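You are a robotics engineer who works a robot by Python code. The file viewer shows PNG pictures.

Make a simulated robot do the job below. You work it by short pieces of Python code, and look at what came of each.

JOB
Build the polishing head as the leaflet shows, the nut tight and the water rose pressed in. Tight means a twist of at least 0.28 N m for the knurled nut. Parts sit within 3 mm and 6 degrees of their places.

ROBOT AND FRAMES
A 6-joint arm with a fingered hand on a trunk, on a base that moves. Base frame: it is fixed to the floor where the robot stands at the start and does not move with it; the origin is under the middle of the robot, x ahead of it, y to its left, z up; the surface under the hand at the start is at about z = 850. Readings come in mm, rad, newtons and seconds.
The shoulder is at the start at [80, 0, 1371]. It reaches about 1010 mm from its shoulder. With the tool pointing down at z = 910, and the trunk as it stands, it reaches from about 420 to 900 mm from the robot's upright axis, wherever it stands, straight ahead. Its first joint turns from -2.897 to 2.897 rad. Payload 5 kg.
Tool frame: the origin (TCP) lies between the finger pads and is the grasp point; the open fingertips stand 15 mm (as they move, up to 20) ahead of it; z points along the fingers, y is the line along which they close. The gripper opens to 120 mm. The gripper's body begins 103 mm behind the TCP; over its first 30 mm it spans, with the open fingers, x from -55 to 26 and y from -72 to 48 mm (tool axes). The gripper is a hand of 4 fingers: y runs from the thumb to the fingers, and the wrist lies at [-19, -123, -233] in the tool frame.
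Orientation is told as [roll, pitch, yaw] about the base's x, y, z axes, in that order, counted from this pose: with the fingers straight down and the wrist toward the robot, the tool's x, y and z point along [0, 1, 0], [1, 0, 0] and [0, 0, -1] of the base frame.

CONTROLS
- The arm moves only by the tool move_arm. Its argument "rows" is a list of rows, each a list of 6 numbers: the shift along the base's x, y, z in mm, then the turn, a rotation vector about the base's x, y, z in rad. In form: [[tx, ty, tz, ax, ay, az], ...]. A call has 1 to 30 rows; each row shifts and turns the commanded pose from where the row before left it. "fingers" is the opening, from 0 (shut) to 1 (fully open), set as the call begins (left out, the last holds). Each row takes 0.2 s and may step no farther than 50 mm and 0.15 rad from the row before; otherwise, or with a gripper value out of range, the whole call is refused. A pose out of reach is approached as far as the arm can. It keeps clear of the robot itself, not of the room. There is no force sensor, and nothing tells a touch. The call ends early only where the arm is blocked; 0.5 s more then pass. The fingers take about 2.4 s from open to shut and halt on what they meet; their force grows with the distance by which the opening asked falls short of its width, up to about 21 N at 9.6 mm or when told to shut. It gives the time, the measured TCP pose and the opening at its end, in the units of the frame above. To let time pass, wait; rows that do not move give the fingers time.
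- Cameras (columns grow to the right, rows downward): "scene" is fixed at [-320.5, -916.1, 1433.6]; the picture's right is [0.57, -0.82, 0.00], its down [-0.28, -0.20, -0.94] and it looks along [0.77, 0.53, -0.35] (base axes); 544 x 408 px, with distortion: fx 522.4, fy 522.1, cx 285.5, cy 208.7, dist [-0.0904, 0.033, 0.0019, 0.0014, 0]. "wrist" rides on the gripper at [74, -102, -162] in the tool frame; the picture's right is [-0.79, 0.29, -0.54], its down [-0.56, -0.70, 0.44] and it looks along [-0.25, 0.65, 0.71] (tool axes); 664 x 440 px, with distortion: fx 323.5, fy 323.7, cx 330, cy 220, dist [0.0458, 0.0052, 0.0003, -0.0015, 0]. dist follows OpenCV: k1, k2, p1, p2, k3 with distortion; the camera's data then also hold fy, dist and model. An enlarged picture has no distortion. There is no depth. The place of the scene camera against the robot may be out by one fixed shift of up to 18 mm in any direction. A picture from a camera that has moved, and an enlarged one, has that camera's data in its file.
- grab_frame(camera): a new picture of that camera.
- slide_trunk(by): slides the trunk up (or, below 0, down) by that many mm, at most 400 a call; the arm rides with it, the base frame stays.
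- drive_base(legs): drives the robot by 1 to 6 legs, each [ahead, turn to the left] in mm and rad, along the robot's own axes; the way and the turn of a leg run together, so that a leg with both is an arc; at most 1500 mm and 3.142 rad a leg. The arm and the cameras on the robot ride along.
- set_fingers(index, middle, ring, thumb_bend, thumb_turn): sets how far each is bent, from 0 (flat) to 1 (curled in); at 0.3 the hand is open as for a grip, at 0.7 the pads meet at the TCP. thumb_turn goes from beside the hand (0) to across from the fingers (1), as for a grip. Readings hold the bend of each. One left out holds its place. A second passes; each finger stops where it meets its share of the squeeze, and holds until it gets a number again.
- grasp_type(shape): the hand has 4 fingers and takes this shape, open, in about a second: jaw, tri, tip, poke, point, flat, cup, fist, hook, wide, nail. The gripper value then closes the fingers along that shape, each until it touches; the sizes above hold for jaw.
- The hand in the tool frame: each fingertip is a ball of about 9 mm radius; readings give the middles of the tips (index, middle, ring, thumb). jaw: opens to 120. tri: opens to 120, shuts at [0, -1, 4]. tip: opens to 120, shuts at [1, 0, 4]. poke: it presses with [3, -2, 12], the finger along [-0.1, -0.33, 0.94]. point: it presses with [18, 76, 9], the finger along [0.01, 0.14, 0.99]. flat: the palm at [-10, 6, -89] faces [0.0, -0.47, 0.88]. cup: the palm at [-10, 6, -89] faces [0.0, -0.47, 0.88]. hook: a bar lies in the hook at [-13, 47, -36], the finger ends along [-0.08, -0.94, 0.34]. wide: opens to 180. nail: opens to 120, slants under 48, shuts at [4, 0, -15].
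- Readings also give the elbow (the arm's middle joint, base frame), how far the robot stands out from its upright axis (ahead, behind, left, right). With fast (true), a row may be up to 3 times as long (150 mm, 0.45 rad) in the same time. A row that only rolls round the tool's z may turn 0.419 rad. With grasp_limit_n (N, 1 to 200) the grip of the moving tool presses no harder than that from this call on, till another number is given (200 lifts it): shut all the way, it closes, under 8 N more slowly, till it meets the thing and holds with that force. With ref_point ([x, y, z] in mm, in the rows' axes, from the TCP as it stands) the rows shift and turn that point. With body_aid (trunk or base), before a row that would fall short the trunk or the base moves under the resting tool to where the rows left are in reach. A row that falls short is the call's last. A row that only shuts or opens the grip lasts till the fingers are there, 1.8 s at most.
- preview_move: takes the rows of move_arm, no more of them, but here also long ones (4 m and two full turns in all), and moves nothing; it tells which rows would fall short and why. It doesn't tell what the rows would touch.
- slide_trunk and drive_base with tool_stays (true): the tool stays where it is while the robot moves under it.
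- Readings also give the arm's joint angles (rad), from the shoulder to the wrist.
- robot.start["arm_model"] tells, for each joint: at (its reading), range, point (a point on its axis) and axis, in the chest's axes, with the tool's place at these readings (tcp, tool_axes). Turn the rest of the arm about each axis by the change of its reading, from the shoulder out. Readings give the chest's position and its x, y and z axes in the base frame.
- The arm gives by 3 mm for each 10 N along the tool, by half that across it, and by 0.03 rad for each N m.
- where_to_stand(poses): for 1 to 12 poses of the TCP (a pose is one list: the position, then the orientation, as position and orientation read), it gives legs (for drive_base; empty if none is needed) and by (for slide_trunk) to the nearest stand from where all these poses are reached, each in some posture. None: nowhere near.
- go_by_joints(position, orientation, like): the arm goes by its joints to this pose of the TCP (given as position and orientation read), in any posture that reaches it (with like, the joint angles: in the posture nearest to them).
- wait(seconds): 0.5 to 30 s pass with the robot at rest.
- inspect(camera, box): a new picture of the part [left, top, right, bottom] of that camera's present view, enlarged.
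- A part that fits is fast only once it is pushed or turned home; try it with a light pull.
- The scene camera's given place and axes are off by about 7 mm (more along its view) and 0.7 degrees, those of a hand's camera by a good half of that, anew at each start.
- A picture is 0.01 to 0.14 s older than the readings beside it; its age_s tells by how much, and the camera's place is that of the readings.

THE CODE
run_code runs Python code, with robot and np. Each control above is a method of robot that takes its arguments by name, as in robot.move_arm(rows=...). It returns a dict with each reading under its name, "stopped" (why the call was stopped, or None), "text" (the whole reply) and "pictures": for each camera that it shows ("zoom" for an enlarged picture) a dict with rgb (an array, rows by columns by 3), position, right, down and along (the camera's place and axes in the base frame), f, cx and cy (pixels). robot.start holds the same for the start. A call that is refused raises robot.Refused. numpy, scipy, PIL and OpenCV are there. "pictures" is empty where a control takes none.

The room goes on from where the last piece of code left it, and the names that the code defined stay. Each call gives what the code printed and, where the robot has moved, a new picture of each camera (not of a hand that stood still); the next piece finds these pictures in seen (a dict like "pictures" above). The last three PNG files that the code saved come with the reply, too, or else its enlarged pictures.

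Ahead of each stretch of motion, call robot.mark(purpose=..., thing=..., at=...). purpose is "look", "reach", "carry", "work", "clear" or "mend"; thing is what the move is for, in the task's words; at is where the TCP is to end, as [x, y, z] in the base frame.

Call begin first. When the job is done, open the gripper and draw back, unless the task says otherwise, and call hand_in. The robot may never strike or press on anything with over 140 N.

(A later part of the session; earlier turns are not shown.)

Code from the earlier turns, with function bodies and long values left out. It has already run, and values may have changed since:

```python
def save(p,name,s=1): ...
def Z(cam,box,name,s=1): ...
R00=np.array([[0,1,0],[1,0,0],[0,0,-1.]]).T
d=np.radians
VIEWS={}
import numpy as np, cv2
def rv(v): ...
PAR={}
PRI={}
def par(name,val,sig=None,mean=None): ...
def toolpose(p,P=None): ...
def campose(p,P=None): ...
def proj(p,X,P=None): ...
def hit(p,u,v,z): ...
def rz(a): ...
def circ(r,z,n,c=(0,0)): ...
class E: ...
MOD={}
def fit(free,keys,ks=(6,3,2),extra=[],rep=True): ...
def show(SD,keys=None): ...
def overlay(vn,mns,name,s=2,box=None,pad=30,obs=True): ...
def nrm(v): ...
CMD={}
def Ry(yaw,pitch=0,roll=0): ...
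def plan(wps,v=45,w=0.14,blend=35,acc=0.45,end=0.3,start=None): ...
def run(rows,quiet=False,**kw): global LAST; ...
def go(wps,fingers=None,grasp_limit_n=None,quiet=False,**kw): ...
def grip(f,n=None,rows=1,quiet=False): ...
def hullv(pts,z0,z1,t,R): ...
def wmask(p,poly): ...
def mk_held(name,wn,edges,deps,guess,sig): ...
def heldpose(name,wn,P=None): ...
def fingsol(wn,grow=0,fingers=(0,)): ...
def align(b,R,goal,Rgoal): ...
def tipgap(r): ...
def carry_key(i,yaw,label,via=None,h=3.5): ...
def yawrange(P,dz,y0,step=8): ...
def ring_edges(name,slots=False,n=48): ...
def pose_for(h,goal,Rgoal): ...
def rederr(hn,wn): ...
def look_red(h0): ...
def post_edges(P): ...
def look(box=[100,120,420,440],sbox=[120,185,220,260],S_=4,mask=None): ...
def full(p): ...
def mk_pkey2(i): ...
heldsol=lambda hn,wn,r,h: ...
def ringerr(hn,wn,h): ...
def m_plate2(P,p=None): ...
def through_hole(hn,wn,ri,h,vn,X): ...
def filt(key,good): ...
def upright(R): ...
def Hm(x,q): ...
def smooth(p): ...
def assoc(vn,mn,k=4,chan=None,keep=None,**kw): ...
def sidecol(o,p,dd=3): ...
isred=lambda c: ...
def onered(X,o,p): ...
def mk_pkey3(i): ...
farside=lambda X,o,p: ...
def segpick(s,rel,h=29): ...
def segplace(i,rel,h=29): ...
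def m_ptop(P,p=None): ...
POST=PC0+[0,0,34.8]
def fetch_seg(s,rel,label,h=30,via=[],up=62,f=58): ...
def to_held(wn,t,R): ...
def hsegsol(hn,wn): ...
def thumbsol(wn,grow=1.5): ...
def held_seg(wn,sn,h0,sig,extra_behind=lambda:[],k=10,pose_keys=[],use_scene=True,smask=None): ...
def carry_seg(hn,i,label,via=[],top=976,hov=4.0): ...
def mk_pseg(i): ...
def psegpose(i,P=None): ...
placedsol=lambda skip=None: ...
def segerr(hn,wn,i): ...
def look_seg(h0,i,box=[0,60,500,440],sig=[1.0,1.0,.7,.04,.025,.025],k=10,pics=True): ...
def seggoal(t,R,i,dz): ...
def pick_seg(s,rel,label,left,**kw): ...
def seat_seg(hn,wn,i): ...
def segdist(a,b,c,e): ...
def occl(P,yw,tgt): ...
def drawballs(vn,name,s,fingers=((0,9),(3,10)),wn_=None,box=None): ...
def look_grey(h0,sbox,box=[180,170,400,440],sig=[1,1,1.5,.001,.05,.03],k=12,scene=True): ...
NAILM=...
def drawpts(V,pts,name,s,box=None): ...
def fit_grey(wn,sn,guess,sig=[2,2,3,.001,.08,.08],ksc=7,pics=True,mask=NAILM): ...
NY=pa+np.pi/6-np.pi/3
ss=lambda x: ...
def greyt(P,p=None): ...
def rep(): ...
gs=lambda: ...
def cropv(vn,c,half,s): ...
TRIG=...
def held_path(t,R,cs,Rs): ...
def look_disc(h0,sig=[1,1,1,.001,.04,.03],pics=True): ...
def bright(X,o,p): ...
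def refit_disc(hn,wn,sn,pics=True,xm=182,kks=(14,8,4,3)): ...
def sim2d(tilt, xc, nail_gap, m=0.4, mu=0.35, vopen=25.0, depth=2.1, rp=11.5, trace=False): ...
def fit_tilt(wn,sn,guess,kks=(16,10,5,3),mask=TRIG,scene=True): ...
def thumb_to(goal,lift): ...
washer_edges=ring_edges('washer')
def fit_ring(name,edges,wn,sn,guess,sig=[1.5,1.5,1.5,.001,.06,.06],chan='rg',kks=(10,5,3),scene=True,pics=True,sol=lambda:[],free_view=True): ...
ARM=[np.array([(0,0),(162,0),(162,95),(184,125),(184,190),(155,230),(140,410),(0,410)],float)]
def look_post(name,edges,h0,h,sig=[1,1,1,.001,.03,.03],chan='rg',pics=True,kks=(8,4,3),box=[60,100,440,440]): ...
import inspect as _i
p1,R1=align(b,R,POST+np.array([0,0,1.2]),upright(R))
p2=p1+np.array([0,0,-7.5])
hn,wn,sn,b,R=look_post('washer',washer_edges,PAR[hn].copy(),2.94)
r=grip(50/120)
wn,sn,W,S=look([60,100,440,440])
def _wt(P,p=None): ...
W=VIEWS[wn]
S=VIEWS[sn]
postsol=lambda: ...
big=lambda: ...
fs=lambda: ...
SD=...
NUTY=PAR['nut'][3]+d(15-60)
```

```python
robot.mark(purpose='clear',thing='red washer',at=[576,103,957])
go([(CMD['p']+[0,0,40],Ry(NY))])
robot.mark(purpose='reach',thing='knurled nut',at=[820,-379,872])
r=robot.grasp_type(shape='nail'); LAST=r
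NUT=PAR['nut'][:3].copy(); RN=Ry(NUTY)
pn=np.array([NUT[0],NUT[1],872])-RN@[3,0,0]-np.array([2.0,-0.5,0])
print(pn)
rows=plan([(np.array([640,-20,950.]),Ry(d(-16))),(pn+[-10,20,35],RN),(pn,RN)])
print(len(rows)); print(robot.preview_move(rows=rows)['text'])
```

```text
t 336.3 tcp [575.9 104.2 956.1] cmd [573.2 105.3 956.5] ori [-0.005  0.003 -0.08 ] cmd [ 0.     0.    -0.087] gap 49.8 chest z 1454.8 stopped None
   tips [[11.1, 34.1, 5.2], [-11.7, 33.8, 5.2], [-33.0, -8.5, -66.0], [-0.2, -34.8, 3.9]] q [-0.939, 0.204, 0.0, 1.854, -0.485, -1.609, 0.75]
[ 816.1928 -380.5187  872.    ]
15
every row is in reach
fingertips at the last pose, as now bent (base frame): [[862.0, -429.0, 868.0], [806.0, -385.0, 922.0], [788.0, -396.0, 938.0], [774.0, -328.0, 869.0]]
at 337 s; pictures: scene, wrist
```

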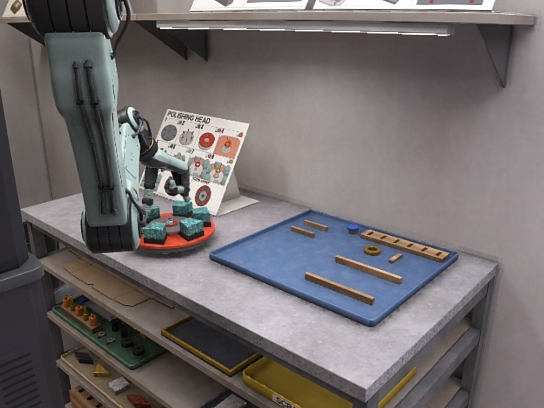

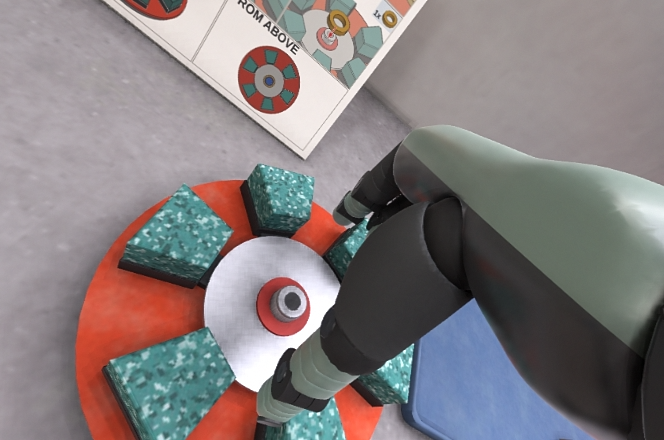

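```python
r=run(rows,fingers=48/120)
wn,sn,W,S=look([100,120,420,440],[345,215,405,268])
save(W,'a.png',0.7); save(S,'b.png',2.2)
```

```text
t 342.7 tcp [ 817.3 -379.6  871.1] cmd [ 816.2 -380.5  872. ] ori [-0.002  0.004 -0.857] cmd [ 0.    0.   -0.87] gap 48.3 chest z 1454.8 stopped None
   tips [[1.7, 32.5, -14.9], [-12.5, -3.4, -54.9], [-33.0, -8.5, -66.0], [1.9, -33.6, -16.0]] q [0.0, 0.532, 0.0, 1.096, -0.449, -1.157, 0.803]
w93 (1273, 1273, 3) cam in tool [  74.1716 -101.6269 -162.4435] [-0.7885  0.2886 -0.5431 -0.5609 -0.6997  0.4425 -0.2523  0.6535  0.7136]
at 343 s; pictures: scene, wrist, a.png, b.png
```

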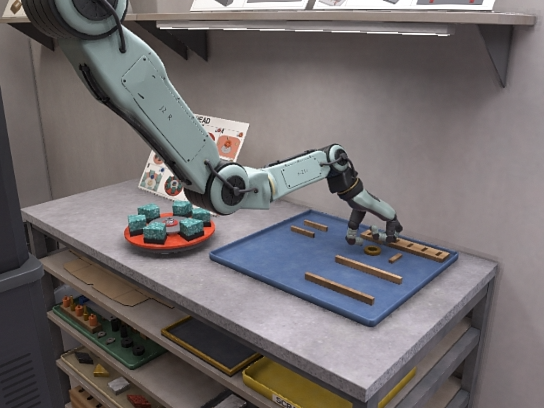

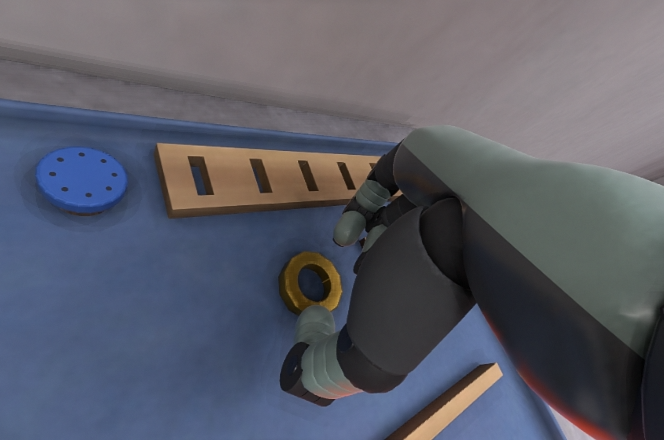

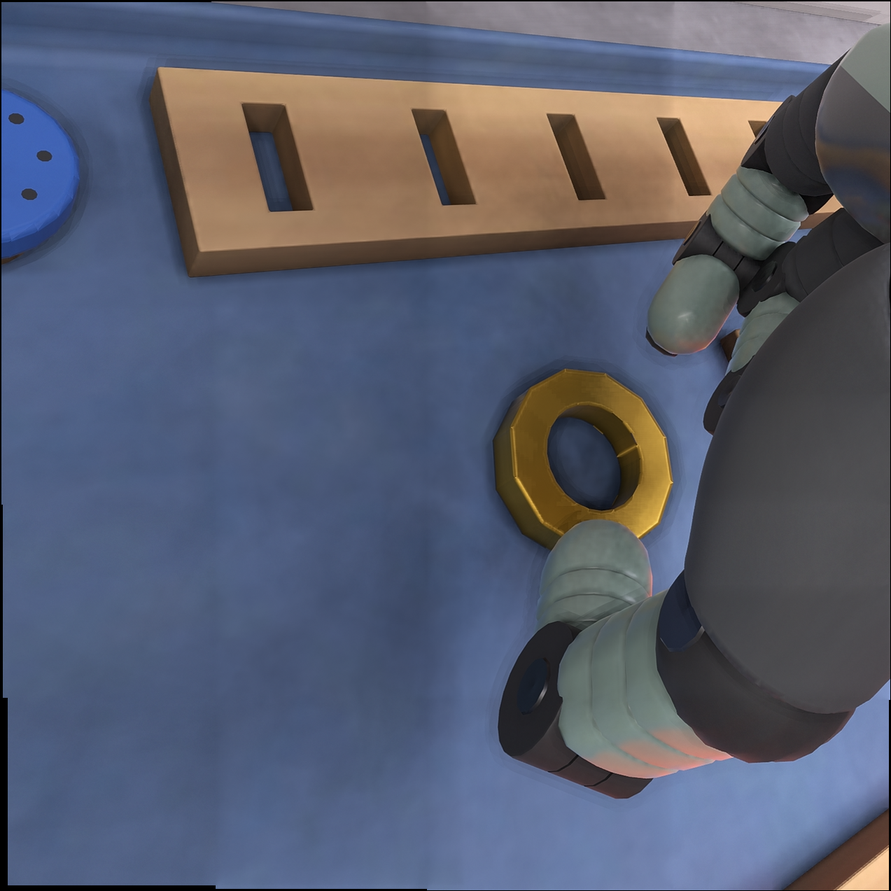

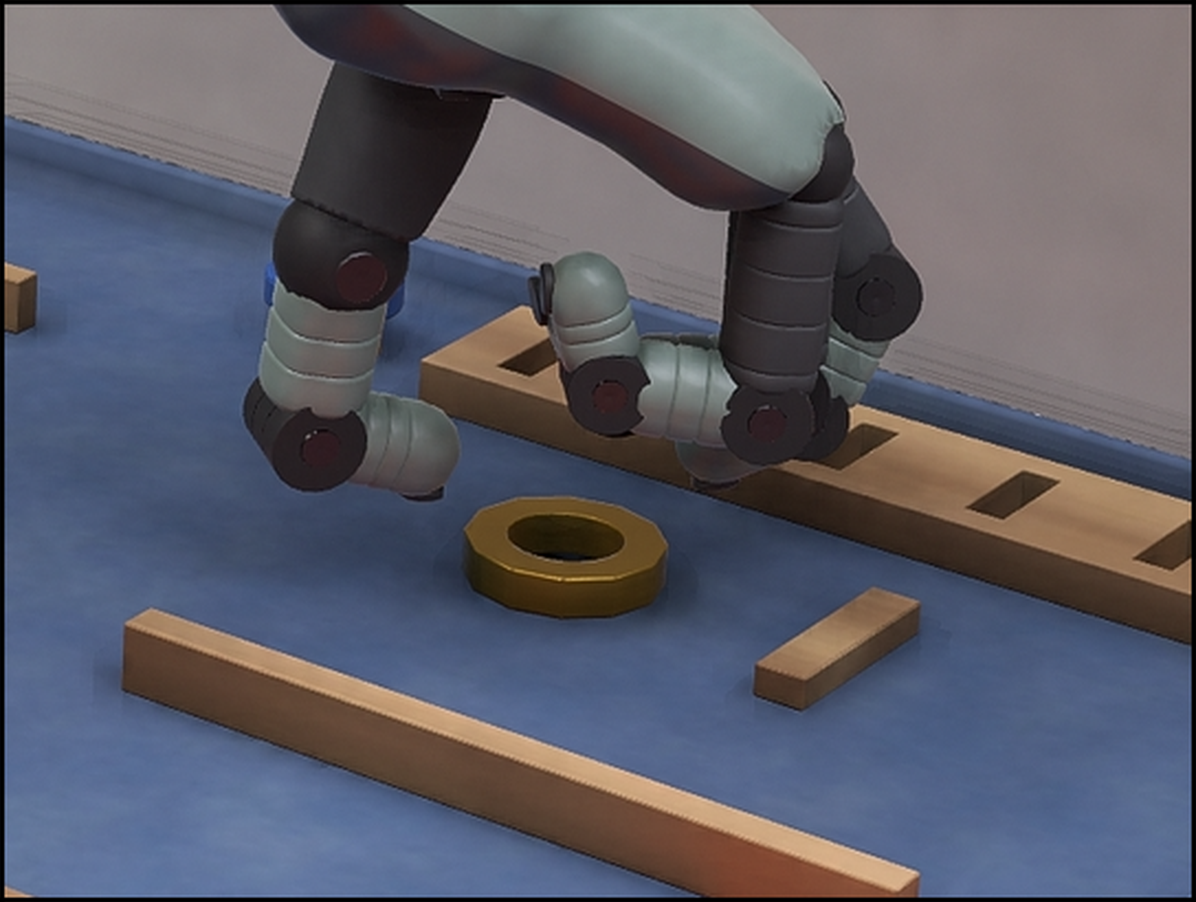

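```python
W['masks']=[wmask(W,NAILM)]; S['masks']=[]
print(PRI['nut'] if 'nut' in PRI else None)
fs=lambda:fingsol(wn,1.5,(0,3))
for kk in (10,5,3):
    ks=[]
    if assoc(wn,'nut',k=kk,sil=True,sig=0.7,solids=fs): ks.append((wn,'nut'))
    if assoc(wn,'rack',k=kk,sig=0.9,solids=fs): ks.append((wn,'rack'))
    SD=fit(['v_'+wn],ks,ks=(0,),rep=kk==3)
show(SD); overlay(wn,['nut'],'a.png',2.2,pad=60); overlay(sn,['nut'],'b.png',4,pad=60)
T,Rt=toolpose(W); print(T,T-CMD['p']); tips=[T+Rt@W['tips'][j] for j in (0,3)]; print(tips, (tips[0]+tips[1])/2-NUT)
print(np.degrees(np.arctan2(*(tips[0]-tips[1])[1::-1])))
drawballs(sn,'c.png',2,box=[100,100,400,320])
```

```text
(array([ 825.0833, -376.4038,  863.    ,    0.    ]), array([1000., 1000., 1000., 1000.]))
('w93', 'nut') 35 med 0.52; ('w93', 'rack') 75 med 0.39; 
  v_w93 [ 0.2633 -0.1474  0.4714  0.0004 -0.0001 -0.0007] +- [0.042 0.053 0.089 0.    0.    0.   ]
[ 817.8365 -379.9184  871.8639] [ 1.6437  0.6003 -0.1361]
[array([ 840.4476, -403.3892,  886.663 ]), array([ 797.331 , -353.292 ,  887.9612])] [-1.5973  0.7445 22.0417]
-49.282810151551125
at 343 s; pictures: a.png, b.png, c.png
```

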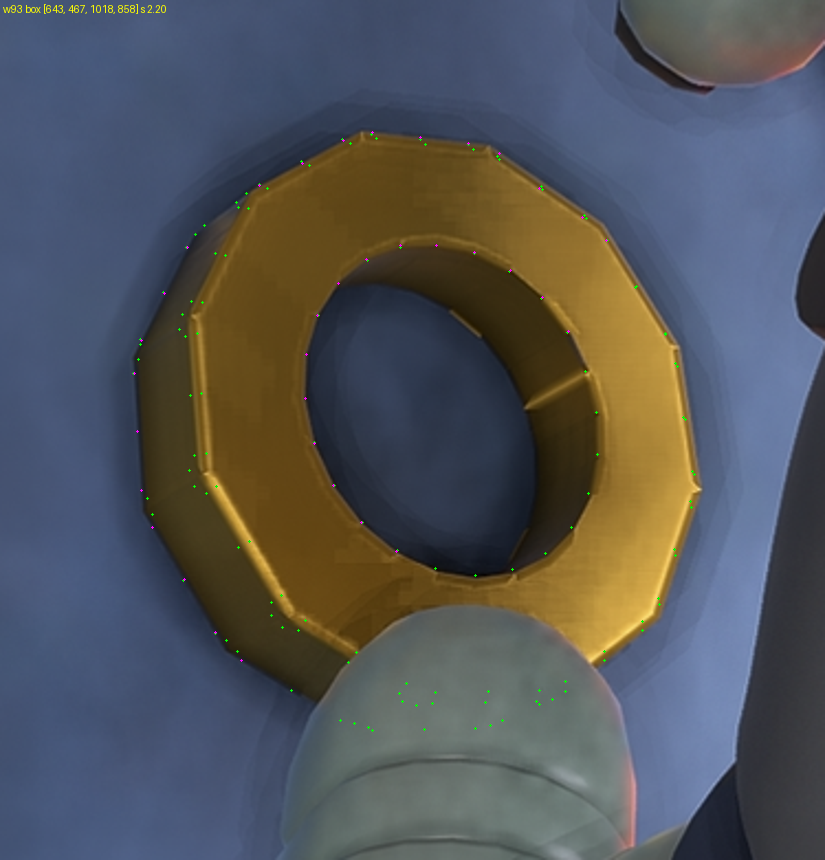

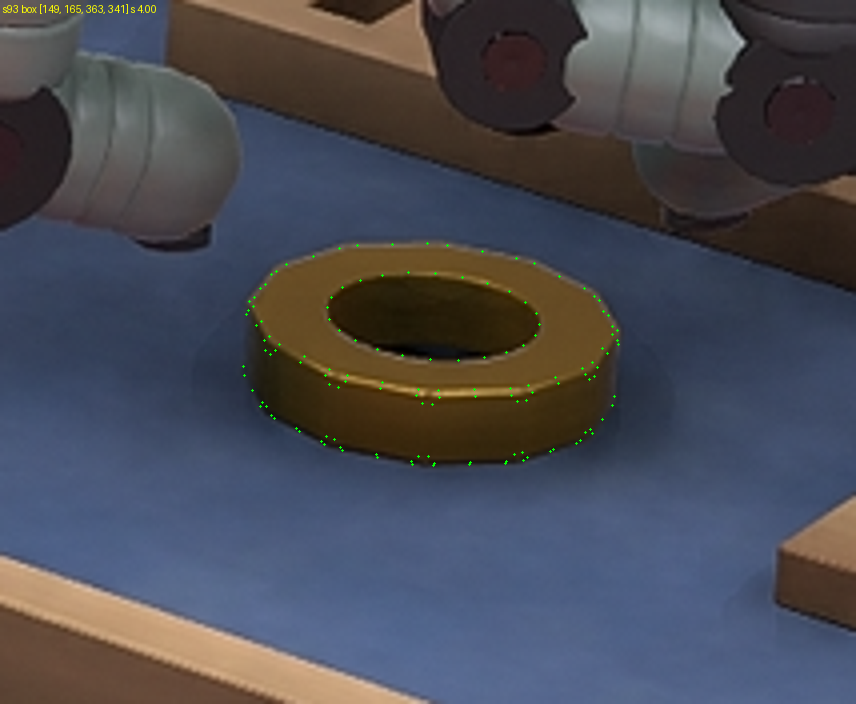

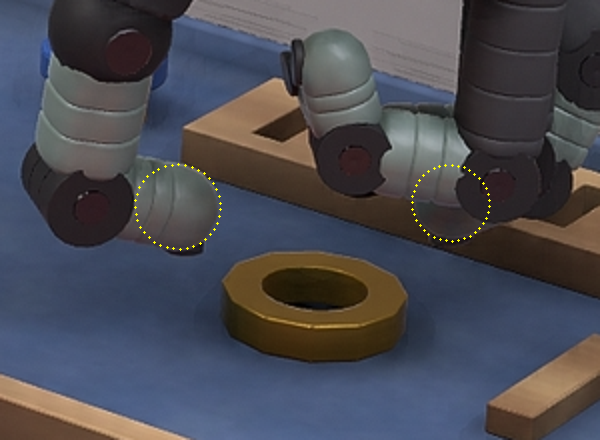

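```python
robot.mark(purpose='reach',thing='knurled nut',at=[819,-380,851])
p=CMD['p']+[1.2,-0.25,0]
r=go([(p+[0,0,-8],RN),(p+[0,0,-21.4],RN)],v=12,blend=2)
r=run([[0]*6]*8,fingers=0,grasp_limit_n=8)
wn,sn,W,S=look([200,180,420,400],[345,215,405,268])
W['masks']=[wmask(W,NAILM)]
save(W,'a.png',1); save(S,'b.png',2.2)
```

```text
t 343.7 tcp [ 820.1 -378.6  851.5] cmd [ 817.4 -380.8  850.6] ori [-0.001  0.001 -0.857] cmd [ 0.    0.   -0.87] gap 48.3 chest z 1454.9 stopped None
   tips [[1.7, 32.5, -14.9], [-12.5, -3.4, -54.9], [-33.0, -8.5, -66.0], [1.9, -33.6, -16.0]] q [0.0, 0.546, 0.0, 1.011, -0.466, -1.089, 0.838]
t 346.0 tcp [ 819.9 -378.2  851.7] cmd [ 817.4 -380.8  850.6] ori [-0.001  0.001 -0.857] cmd [ 0.    0.   -0.87] gap 36.8 chest z 1454.8 stopped None
   tips [[2.8, 26.4, -14.9], [-11.6, -4.4, -70.0], [-33.4, -5.2, -77.4], [3.2, -28.9, -15.8]] q [0.0, 0.545, 0.0, 1.012, -0.464, -1.091, 0.84]
w94 (877, 879, 3) cam in tool [  72.9105 -100.2553 -160.3728] [-0.7886  0.289  -0.5428 -0.5607 -0.7005  0.4415 -0.2527  0.6525  0.7145]
at 346 s; pictures: scene, wrist, a.png, b.png
```

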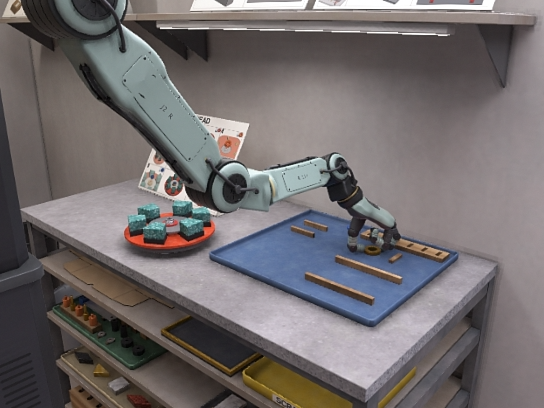

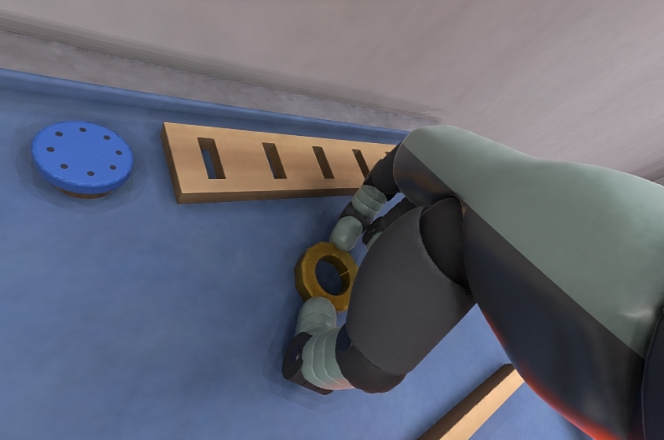

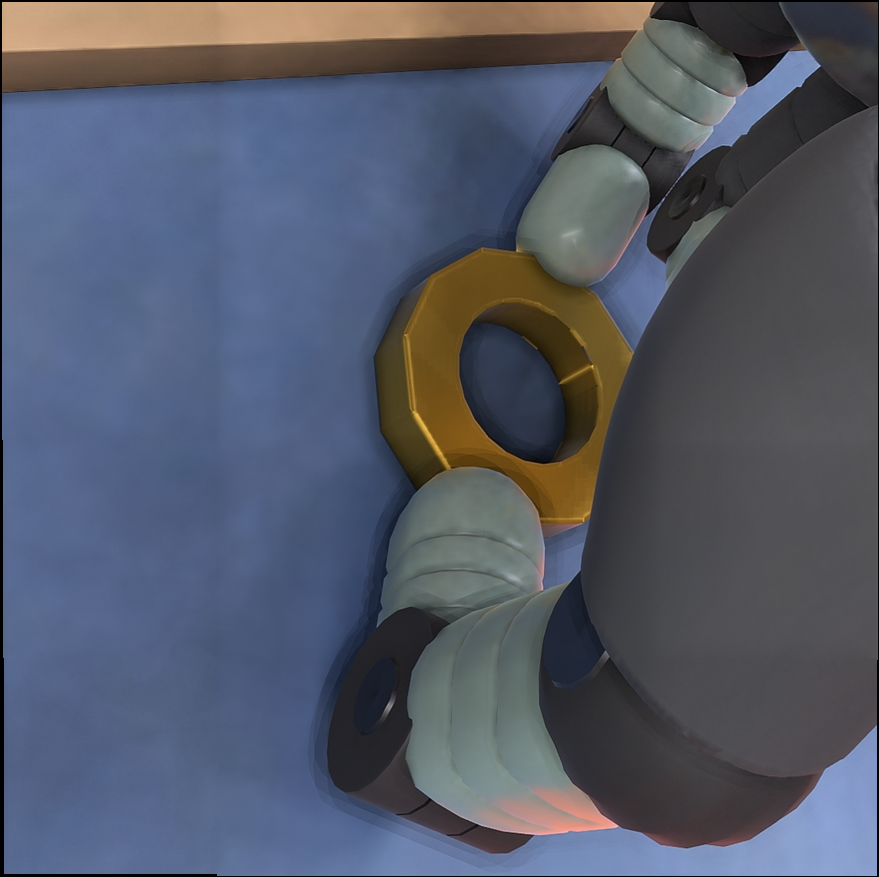

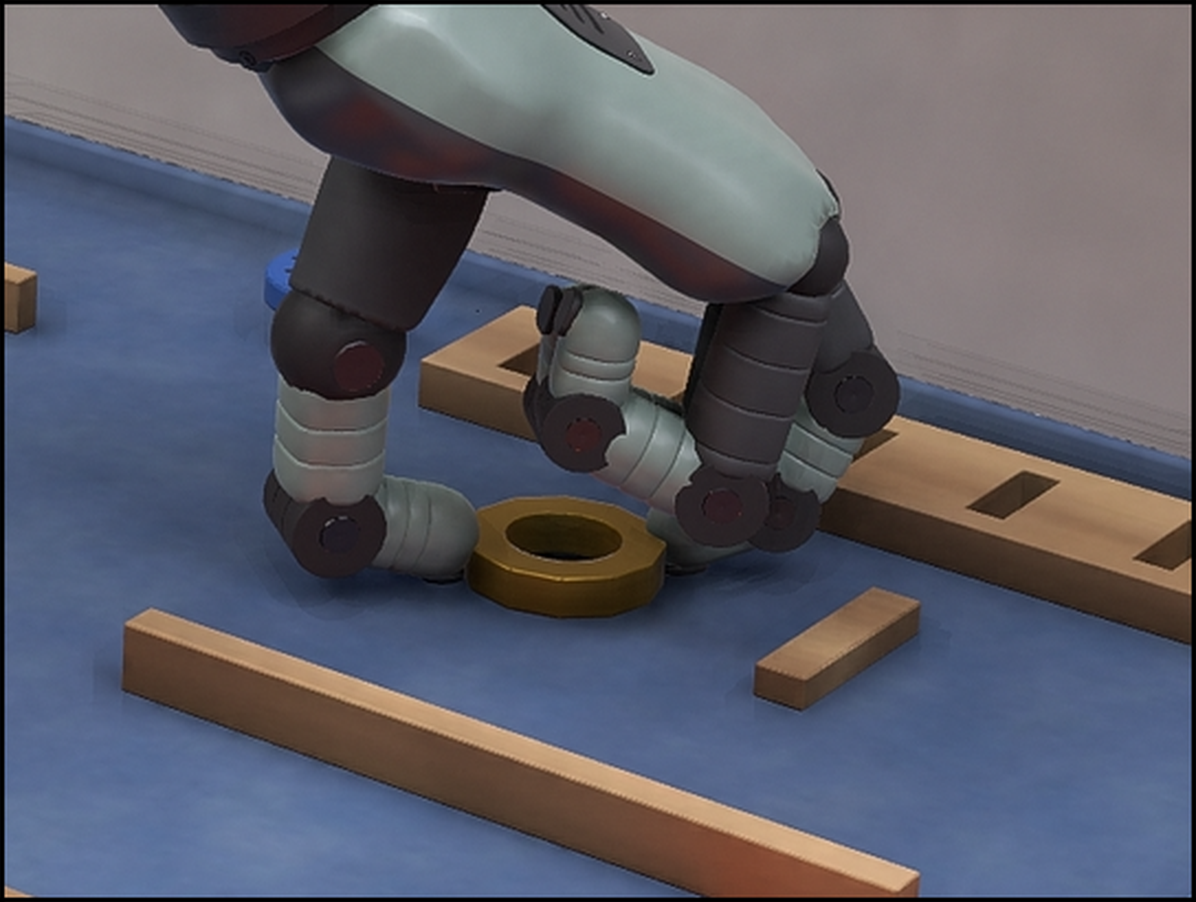

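```python
def nut_edges(P):
    ro,ri,h=P['nut_d'][:3]; ro=ro-0.15
    V=np.array([[ro*np.cos(a),ro*np.sin(a)] for a in np.arange(12)*np.pi/6])
    e=E()
    e.poly(V,0,[3]*12,'otop',0.2); e.poly(V,-h,[3]*12,'obot',0.2)
    return e.cyl(ri,-h,0,24,'i',bottom=False)
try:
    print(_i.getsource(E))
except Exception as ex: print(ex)
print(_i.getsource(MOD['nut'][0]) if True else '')
```

```text
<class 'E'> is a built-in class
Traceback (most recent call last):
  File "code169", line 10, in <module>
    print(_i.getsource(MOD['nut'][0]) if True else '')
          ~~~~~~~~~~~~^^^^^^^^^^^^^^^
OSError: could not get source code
at 346 s; pictures: none, as the robot has not moved
```

```python
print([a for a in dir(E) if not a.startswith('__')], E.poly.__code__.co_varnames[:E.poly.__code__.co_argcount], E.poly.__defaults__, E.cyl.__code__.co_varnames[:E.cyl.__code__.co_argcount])
o=MOD['nut'][0](PAR,VIEWS[wn]); print(o.keys(), set(o['tag']) if 'tag' in o else None, MOD['nut'][1])
o2=nut_edges(PAR).out(PAR['nut'][:3],rz(PAR['nut'][3])); print({k:np.shape(v) for k,v in o2.items()})
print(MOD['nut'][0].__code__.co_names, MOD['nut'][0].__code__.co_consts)
def fit_nut(wn,sn,guess,sig=[1.5,1.5,1.5,.05,.06,.06],kks=(10,5,3),mask=None,fingers=(0,3),scene=True,pics=True,sol=lambda:[],extra=None,smask=[]):
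    W=VIEWS[wn]; W['masks']=[wmask(W,mask or NAILM)]; VIEWS[sn]['masks']=smask; hn='hn'+wn; mk_held(hn,wn,nut_edges,['nut_d'],guess,sig)
    fs=lambda:fingsol(wn,1.5,fingers)
    for it,kk in enumerate(kks):
        ks=[]
        if assoc(wn,hn,k=kk,sil=True,sig=0.7,solids=lambda:fs()+sol()): ks.append((wn,hn))
        if extra: ks+=extra(kk,it,hn,fs)
        if scene and it>0 and assoc(sn,hn,k=max(2,kk*0.6),sil=True,sig=0.6,solids=lambda:fs()+sol()): ks.append((sn,hn))
        SD=fit([hn]+(['v_'+wn] if (extra or it==len(kks)-1) else []),ks,ks=(0,),rep=it==len(kks)-1)
    show(SD); t,R=heldpose(hn,wn); T,Rt=toolpose(W); print('top centre',t,'tilt deg',np.degrees(R[:2,2]),'T-cmd',T-CMD['p'],'angle',np.degrees(np.arctan2(R[1,0],R[0,0])))
    print('balls in its frame',[np.round(R.T@(T+Rt@W['tips'][j]-t),1).tolist() for j in fingers])
    if pics: overlay(wn,[hn],'a.png',1.8,pad=80); overlay(sn,[hn],'b.png',3.5,pad=70)
    return hn,t,R
def ex_rack(kk,it,hn,fs):
    return [(wn,'rack')] if assoc(wn,'rack',k=kk,sig=0.9,solids=fs) else []
hn,t,R=fit_nut(wn,sn,to_held(wn,NUT,rz(NUTY+d(15))),extra=ex_rack)
```

```text
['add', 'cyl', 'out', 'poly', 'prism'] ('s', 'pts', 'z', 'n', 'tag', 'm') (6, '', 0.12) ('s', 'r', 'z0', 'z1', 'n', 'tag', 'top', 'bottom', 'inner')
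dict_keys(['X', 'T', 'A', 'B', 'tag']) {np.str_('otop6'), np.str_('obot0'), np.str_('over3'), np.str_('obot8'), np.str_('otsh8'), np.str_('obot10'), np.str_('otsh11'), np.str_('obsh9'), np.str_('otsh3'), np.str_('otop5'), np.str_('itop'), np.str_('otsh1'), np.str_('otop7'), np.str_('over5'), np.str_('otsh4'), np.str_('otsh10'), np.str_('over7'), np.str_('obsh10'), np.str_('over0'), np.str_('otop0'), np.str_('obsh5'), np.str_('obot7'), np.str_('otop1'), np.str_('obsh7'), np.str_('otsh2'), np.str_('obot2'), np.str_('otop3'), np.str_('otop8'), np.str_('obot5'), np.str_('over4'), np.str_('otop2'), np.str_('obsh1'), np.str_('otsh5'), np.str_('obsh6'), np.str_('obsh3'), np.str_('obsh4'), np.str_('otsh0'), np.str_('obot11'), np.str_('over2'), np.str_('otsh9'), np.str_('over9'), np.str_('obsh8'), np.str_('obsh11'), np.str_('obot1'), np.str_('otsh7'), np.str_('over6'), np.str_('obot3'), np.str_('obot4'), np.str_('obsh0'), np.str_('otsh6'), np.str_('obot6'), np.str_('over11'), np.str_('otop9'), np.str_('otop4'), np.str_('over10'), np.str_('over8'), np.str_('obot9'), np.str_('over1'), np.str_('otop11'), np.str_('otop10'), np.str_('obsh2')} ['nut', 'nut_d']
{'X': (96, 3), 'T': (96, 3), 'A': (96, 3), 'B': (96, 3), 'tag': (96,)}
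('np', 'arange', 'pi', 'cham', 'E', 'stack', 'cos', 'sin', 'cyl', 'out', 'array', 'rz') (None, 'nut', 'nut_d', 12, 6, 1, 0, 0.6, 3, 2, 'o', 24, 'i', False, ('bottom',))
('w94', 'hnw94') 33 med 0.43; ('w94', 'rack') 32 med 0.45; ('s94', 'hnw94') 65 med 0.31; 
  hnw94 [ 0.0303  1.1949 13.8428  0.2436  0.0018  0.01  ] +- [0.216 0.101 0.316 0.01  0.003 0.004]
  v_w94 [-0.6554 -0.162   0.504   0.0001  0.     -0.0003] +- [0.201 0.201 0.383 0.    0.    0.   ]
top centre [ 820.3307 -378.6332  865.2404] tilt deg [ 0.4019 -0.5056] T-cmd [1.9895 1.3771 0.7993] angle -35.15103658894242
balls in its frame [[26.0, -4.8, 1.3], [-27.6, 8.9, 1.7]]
at 346 s; pictures: a.png, b.png
```

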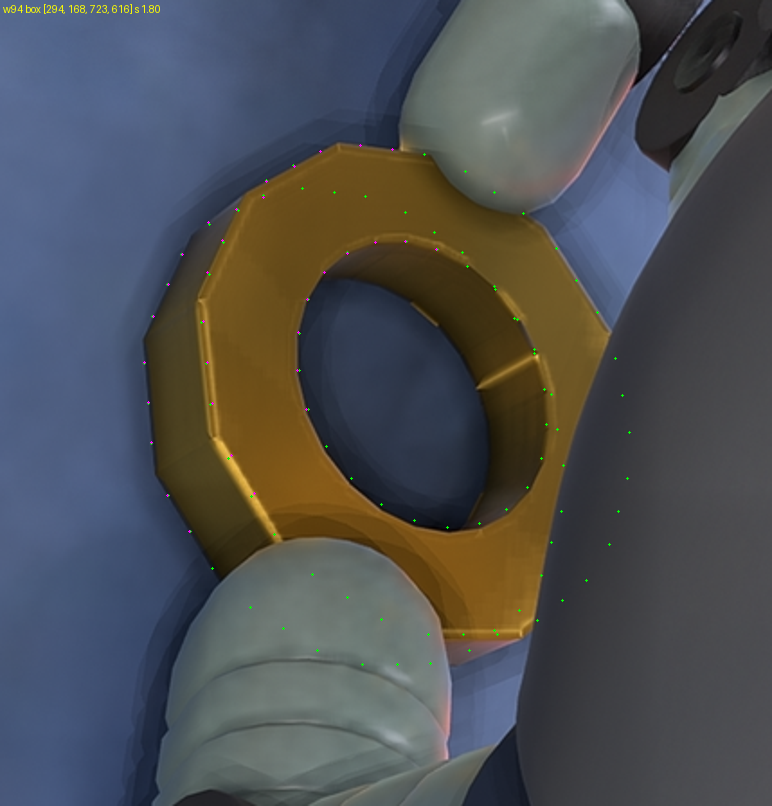

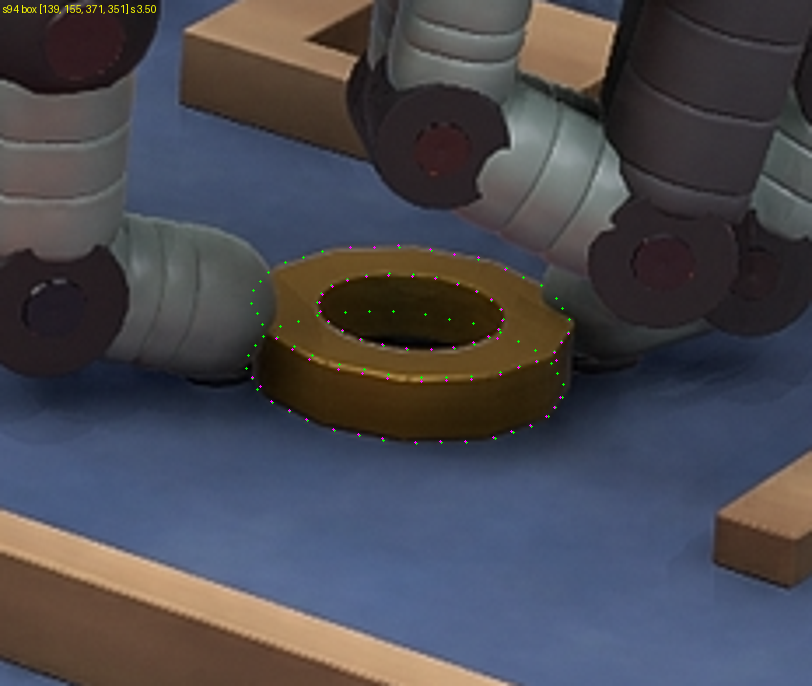

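```python
class _Loc:
    def __init__(s,o): s.o=o
    def out(s,t,R):
        o=s.o; return {'X':o['X']@R.T+t,'T':o['T']@R.T,'A':o['A']@R.T,'B':o['B']@R.T,'tag':o['tag']}
_P=dict(PAR); _P['nut']=np.zeros(4); _NL=_Loc(MOD['nut'][0](_P,VIEWS[wn]))
nut_edges=lambda P:_NL
h0=PAR[hn].copy()
robot.mark(purpose='carry',thing='knurled nut',at=[819,-379,873])
r=run([[0,0,4,0,0,0],[0,0,7,0,0,0],[0,0,7,0,0,0],[0,0,4,0,0,0]])
wn,sn,W,S=look([200,180,420,400],[345,215,405,268])
hn,t,R=fit_nut(wn,sn,h0,extra=ex_rack); print(PAR[hn]-h0)
```

```text
t 347.1 tcp [ 819.3 -380.5  872.1] cmd [ 817.4 -380.8  872.6] ori [-0.001  0.001 -0.857] cmd [ 0.    0.   -0.87] gap 36.5 chest z 1454.8 stopped None
   tips [[2.8, 26.4, -14.9], [-11.6, -4.4, -70.0], [-33.4, -5.2, -77.4], [3.2, -28.9, -15.8]] q [0.0, 0.538, 0.0, 1.089, -0.45, -1.152, 0.805]
w95 (877, 879, 3) cam in tool [  74.1468 -102.7567 -162.6716] [-0.7887  0.2872 -0.5435 -0.5602 -0.6998  0.4432 -0.2531  0.6541  0.7128]
('w95', 'hnw95') 22 med 0.54; ('w95', 'rack') 32 med 0.41; ('s95', 'hnw95') 50 med 0.25; 
  hnw95 [-0.1839  1.1486 13.3996  0.2371 -0.0034 -0.0142] +- [0.232 0.11  0.338 0.01  0.004 0.005]
  v_w95 [ 0.0384  0.4076  0.3973  0.0001  0.     -0.0002] +- [0.178 0.231 0.388 0.    0.    0.   ]
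top centre [ 819.9719 -379.0126  886.3676] tilt deg [-0.3725  0.8465] T-cmd [1.8284 0.841  0.3698] angle -35.55148301713698
balls in its frame [[26.2, -4.6, 1.1], [-27.4, 8.7, 2.8]]
[-0.2143 -0.0464 -0.4432 -0.0065 -0.0052 -0.0242]
at 347 s; pictures: scene, wrist, a.png, b.png
```

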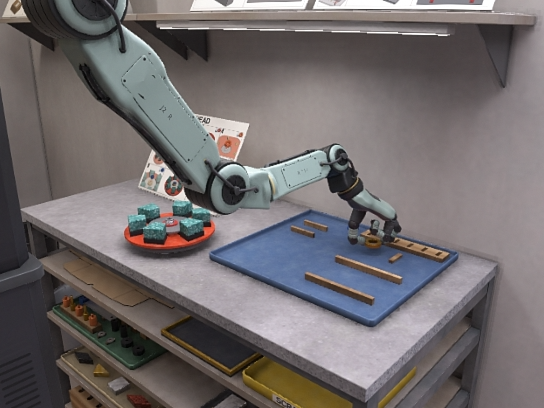

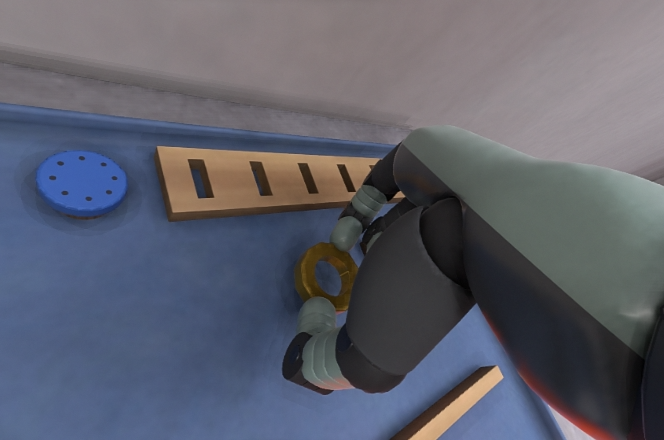

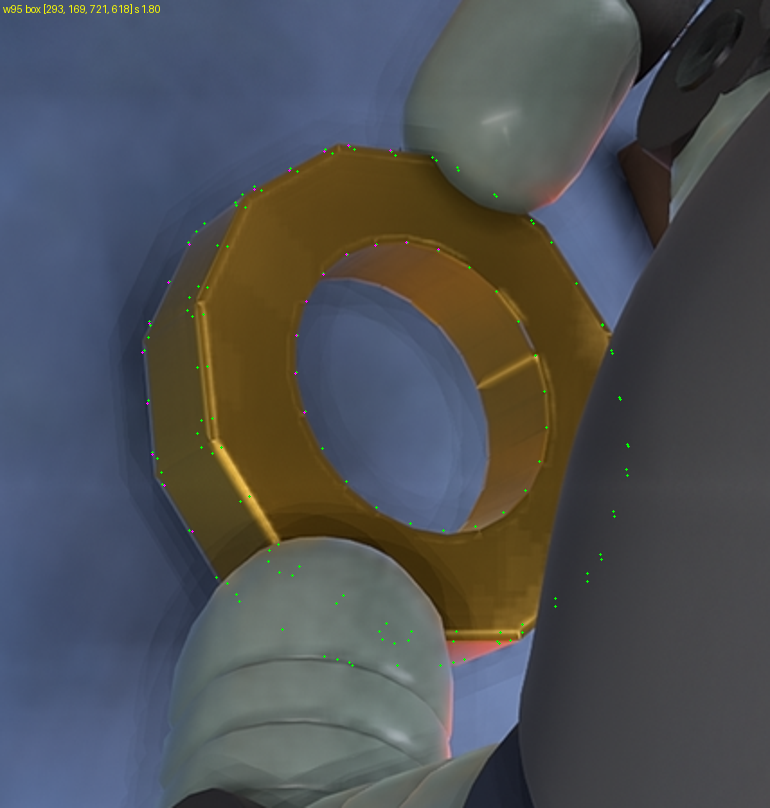

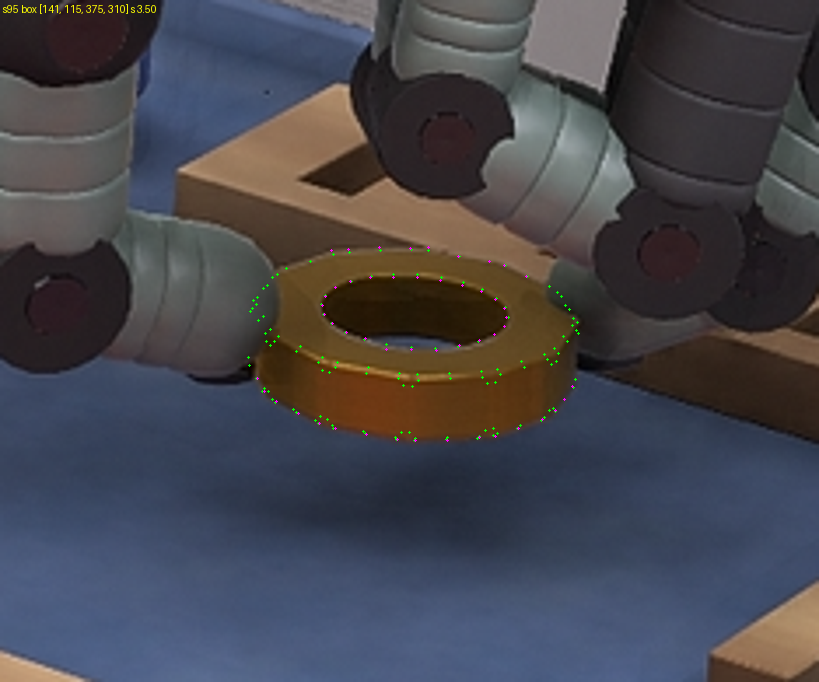

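```python
import cv2
def shift_of(A,B,c,hw=14,sr=14):
    a=np.asarray(A['rgb']).astype('float32').mean(2); b=np.asarray(B['rgb']).astype('float32').mean(2); u,v=map(int,c)
    tp=a[v-hw:v+hw+1,u-hw:u+hw+1]; im=b[v-hw-sr:v+hw+sr+1,u-hw-sr:u+hw+sr+1]
    m=cv2.matchTemplate(im,tp,cv2.TM_CCOEFF_NORMED); j,i=np.unravel_index(m.argmax(),m.shape)
    def sub(y0,y1,y2): return 0.5*(y0-y2)/(y0-2*y1+y2)
    try: return np.round([i-sr+sub(*m[j,i-1:i+2]),j-sr+sub(*m[j-1:j+2,i]),m.max()],2)
    except Exception: return None
Wa=VIEWS[wn]; Sa=VIEWS[sn]
r=robot.wait(seconds=2); LAST=r; print(r['finger_gap'],r['fingertips'])
wn,sn,W,S=look([200,180,420,400],[345,215,405,268])
for c in [(405,337),(412,414),(590,367),(560,384),(575,280),(470,470)]: print(c,shift_of(Wa,W,c), shift_of(VIEWS['w94'],Wa,c))
for c in [(258,223),(258,240),(157,202)]: print(c,shift_of(Sa,S,c))
```

```text
36.5 [[2.8, 26.4, -14.9], [-11.6, -4.4, -70.0], [-33.4, -5.2, -77.4], [3.2, -28.9, -15.8]]
w96 (877, 879, 3) cam in tool [  74.2981 -102.7883 -162.5691] [-0.7884  0.2869 -0.5442 -0.5604 -0.6998  0.4429 -0.2537  0.6542  0.7125]
(405, 337) [-0.01  0.04  1.  ] [-1.67  2.24  0.9 ]
(412, 414) [-0.01  0.01  1.  ] [-1.96  2.04  0.96]
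(590, 367) [-0.01  0.01  1.  ] None
(560, 384) [0.05 0.   1.  ] [ 7.71 -4.13  0.71]
(575, 280) [-0.02 -0.    1.  ] [-3.11  0.81  0.99]
(470, 470) [-0.05  0.    1.  ] [1.53 0.66 0.98]
(258, 223) [0.22 0.78 0.94]
(258, 240) [-0.49  0.59  0.96]
(157, 202) [-0.88  1.1   0.64]
at 349 s; pictures: scene, wrist, 1378_zoom.png, 1379_zoom.png, 1380_zoom.png
```

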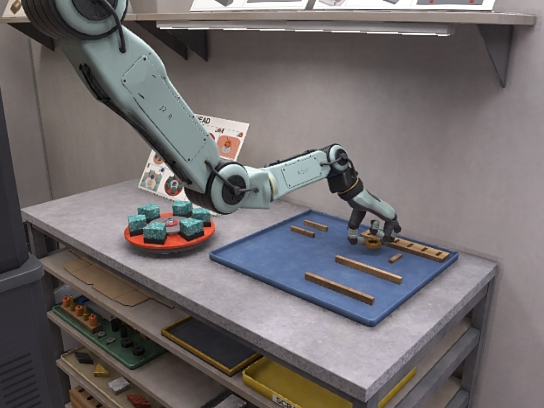

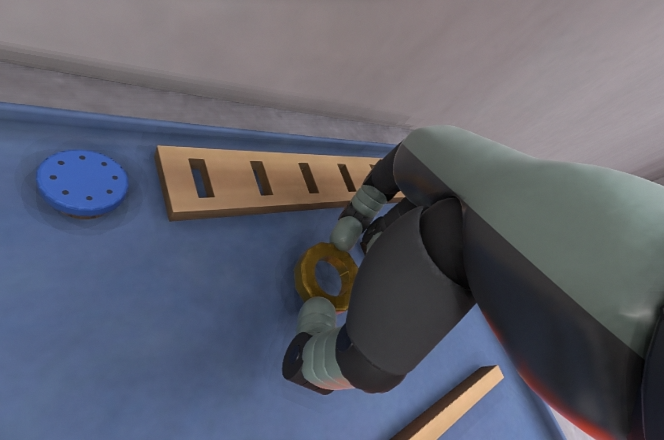

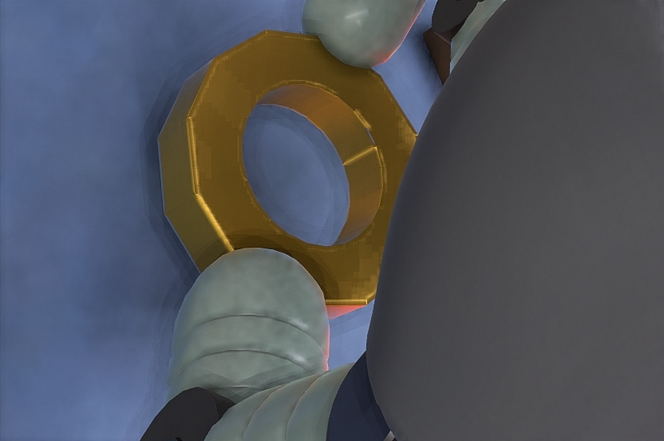

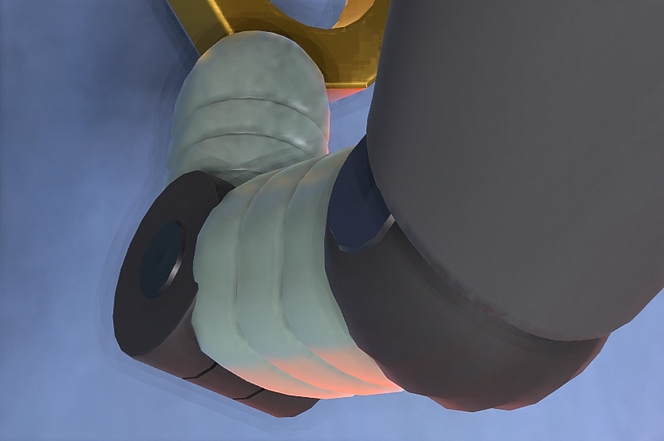

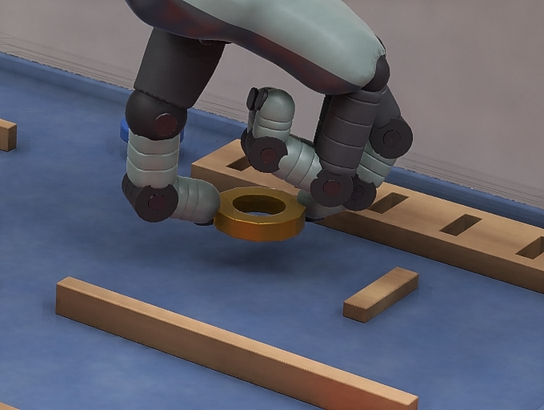

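```python
S=VIEWS['s94']; Wv=VIEWS['w94']; T,Rt=toolpose(Wv)
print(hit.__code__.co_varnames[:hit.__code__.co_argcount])
def ray_plane(V,uv,p0,n):
    o,Rc=campose(V); a=hit(V,uv,900.) if False else None
    from scipy.optimize import least_squares as ls
    e1=nrm(np.cross(n,[0.3,0.2,1])); e2=np.cross(n,e1)
    s=ls(lambda x:proj(V,(p0+x[0]*e1+x[1]*e2)[None])[0]-uv,[0,0]); return p0+s.x[0]*e1+s.x[1]*e2
for nm,uv,x in [('ringPIP',(720,507),-43),('ringDIP',(584,435),-43),('thumbIP',(340,535),-8),('idxDIP',(778,513),-6.5),('idxPIP',(851,393),-6.5),('thumbMCP',(357,366),-10)]:
    P_=ray_plane(S,np.array(uv)/2.2,T+Rt@[x,0,0],Rt[:,0]); print(nm,(Rt.T@(P_-T)).round(1))
for i in range(6): print(i, np.round(PAR['ps%d'%i],3) if 'ps%d'%i in PAR else None)
print([np.round(V[V[:,2]>925][:,:2]-POST[:2],1).tolist() for V in placedsol()][:12])
```

```text
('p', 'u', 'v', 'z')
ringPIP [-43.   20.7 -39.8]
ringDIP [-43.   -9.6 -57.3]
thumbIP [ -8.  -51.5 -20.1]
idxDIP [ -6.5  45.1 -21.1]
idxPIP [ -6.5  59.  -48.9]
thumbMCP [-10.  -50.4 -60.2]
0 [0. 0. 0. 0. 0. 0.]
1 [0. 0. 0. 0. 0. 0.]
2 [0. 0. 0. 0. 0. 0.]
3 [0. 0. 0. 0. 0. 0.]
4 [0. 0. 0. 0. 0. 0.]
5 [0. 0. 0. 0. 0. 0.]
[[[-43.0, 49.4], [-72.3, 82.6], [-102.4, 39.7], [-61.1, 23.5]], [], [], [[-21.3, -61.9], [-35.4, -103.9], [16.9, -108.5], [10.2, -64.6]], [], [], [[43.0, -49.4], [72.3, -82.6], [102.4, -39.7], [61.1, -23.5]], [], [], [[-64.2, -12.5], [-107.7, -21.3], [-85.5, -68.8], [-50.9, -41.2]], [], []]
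at 349 s; pictures: none, as the robot has not moved
```

```python
hN=PAR[hn].copy(); RP=Ry(NY); Up=RP@R00.T
pa=POST+[0,0,4+9.74]-Up@hN[:3]; pc=pa-np.array([2.6,-1.2,-0.6]); print(pa,pc)
robot.mark(purpose='carry',thing='knurled nut',at=[round(float(x)) for x in pa])
rows=plan([(np.array([800,-340,892.]),Ry(d(-46))),(np.array([650,-40,942.]),Ry(d(-15))),(np.r_[pc[:2],942],RP),(pc,RP)],v=35,w=0.1,blend=20,acc=0.3)
print(len(rows)); pv=robot.preview_move(rows=rows)['text'] if len(rows)<=30 else 'long'; print(pv)
Pp=CMD['p']+np.cumsum(np.array(rows)[:,:3],0); print(np.c_[Pp,np.hypot(*(Pp[:,:2]-POST[:2]).T)].round(0))
```

```text
[576.0652 102.3446 914.6457] [573.4652 103.5446 915.2457]
19
every row is in reach
fingertips at the last pose, as now bent (base frame): [[603.0, 104.0, 930.0], [572.0, 93.0, 985.0], [568.0, 71.0, 993.0], [547.0, 108.0, 931.0]]
[[ 814. -372.  877.  532.]
 [ 806. -355.  885.  513.]
 [ 794. -328.  894.  483.]
 [ 779. -297.  899.  449.]
 [ 764. -267.  904.  415.]
 [ 748. -237.  909.  381.]
 [ 733. -206.  914.  347.]
 [ 718. -176.  919.  313.]
 [ 703. -145.  924.  279.]
 [ 687. -115.  930.  245.]
 [ 672.  -85.  935.  211.]
 [ 657.  -54.  940.  177.]
 [ 641.  -24.  942.  143.]
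 [ 625.    7.  942.  109.]
 [ 609.   37.  942.   74.]
 [ 593.   67.  942.   40.]
 [ 578.   95.  941.    9.]
 [ 573.  104.  926.    3.]
 [ 573.  104.  915.    3.]]
at 349 s; pictures: scene, wrist
```

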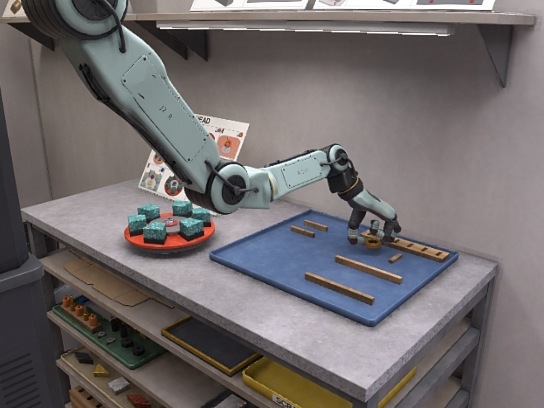

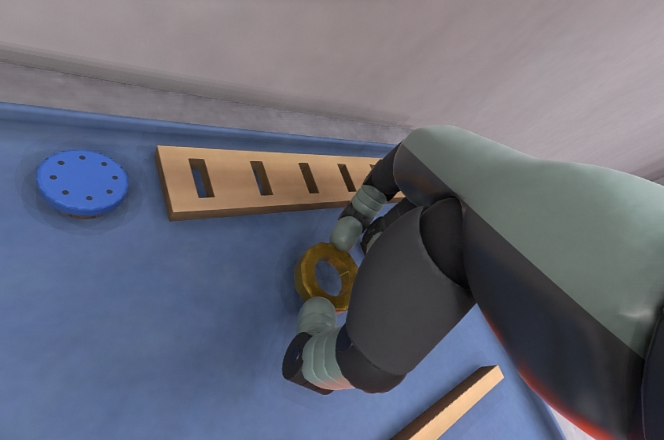

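```python
rows=plan([(np.array([800,-340,892.]),Ry(d(-46))),(np.array([650,-40,942.]),Ry(d(-15))),(np.r_[pc[:2],942],RP),(pc,RP)],v=33,w=0.1,blend=22,acc=0.2,end=0.15)
print(len(rows)); r=run(rows)
def ex_plate(kk,it,hn,fs):
    big=lambda:[(V-V.mean(0))*1.08+V.mean(0) for V in placedsol()]; hs=lambda:heldsol(hn,wn,23,10.1); ks=[]
    if assoc(wn,'greyt',k=kk+2,tags=['otop'],sig=0.6,solids=lambda:fs()+big()+hs(),keep=bright): ks.append((wn,'greyt'))
    if assoc(wn,'red2',k=kk,tags=['otop'],chan='rg' if it==0 else None,solids=lambda:big()+gs()+fs(),sig=0.9,keep=onered): ks.append((wn,'red2'))
    return ks
wn,sn,W,S=look([60,100,440,440])
hn,t,R=fit_nut(wn,sn,hN,sig=[1,1,1,.05,.04,.04],kks=(8,4,3),extra=ex_plate,sol=placedsol,smask=ARM)
b,R=ringerr(hn,wn,9.74); print(PAR[hn]-hN)
overlay(wn,[hn,'ptop'],'a.png',1.8,pad=80); overlay(sn,[hn,'ptop'],'b.png',3.5,pad=70); overlay(wn,['greyt','red2'],'c.png',0.7)
```

```text
23
t 354.2 tcp [575.1 102.9 915. ] cmd [573.5 103.5 915.2] ori [-0.006  0.002 -0.074] cmd [ 0.     0.    -0.087] gap 35.9 chest z 1454.8 stopped None
   tips [[2.8, 26.4, -14.9], [-11.6, -4.4, -70.0], [-33.4, -5.2, -77.4], [3.2, -28.9, -15.8]] q [-0.935, 0.171, 0.0, 1.775, -0.483, -1.508, 0.794]
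w97 (1355, 1508, 3) cam in tool [  73.2609 -101.3879 -161.94  ] [-0.7897  0.2865 -0.5424 -0.5585 -0.7015  0.4427 -0.2537  0.6526  0.714 ]
Traceback (most recent call last):
  File "code27", line 6, in assoc
    return _assoc2(vn,mn,k=k,**kw)
  File "code170", line 10, in <lambda>
    if assoc(wn,hn,k=kk,sil=True,sig=0.7,solids=lambda:fs()+sol()): ks.append((wn,hn))
                                                            ~~~^^
  File "code77", line 16, in <lambda>
    placedsol=lambda skip=None:[v for j in DONE if j!=skip for v in seg_solids(*psegpose(j))]
                                                                                ~~~~~~~~^^^
  File "code77", line 14, in psegpose
    q=(P or PAR)['ps%d'%i]; R=rz(pa+i*np.pi/3); return np.array([*slot(i)[:2],REDTOP])+R@q[:3],R@rv([q[4],q[5],0])@rz(q[3])
                              ~~^^^^^^^^^^^^^^
ValueError: setting an array element with a sequence. The requested array has an inhomogeneous shape after 2 dimensions. The detected shape was (3, 3) + inhomogeneous part.
at 354 s; pictures: scene, wrist, 1395_zoom.png, 1396_zoom.png, 1397_zoom.png
```

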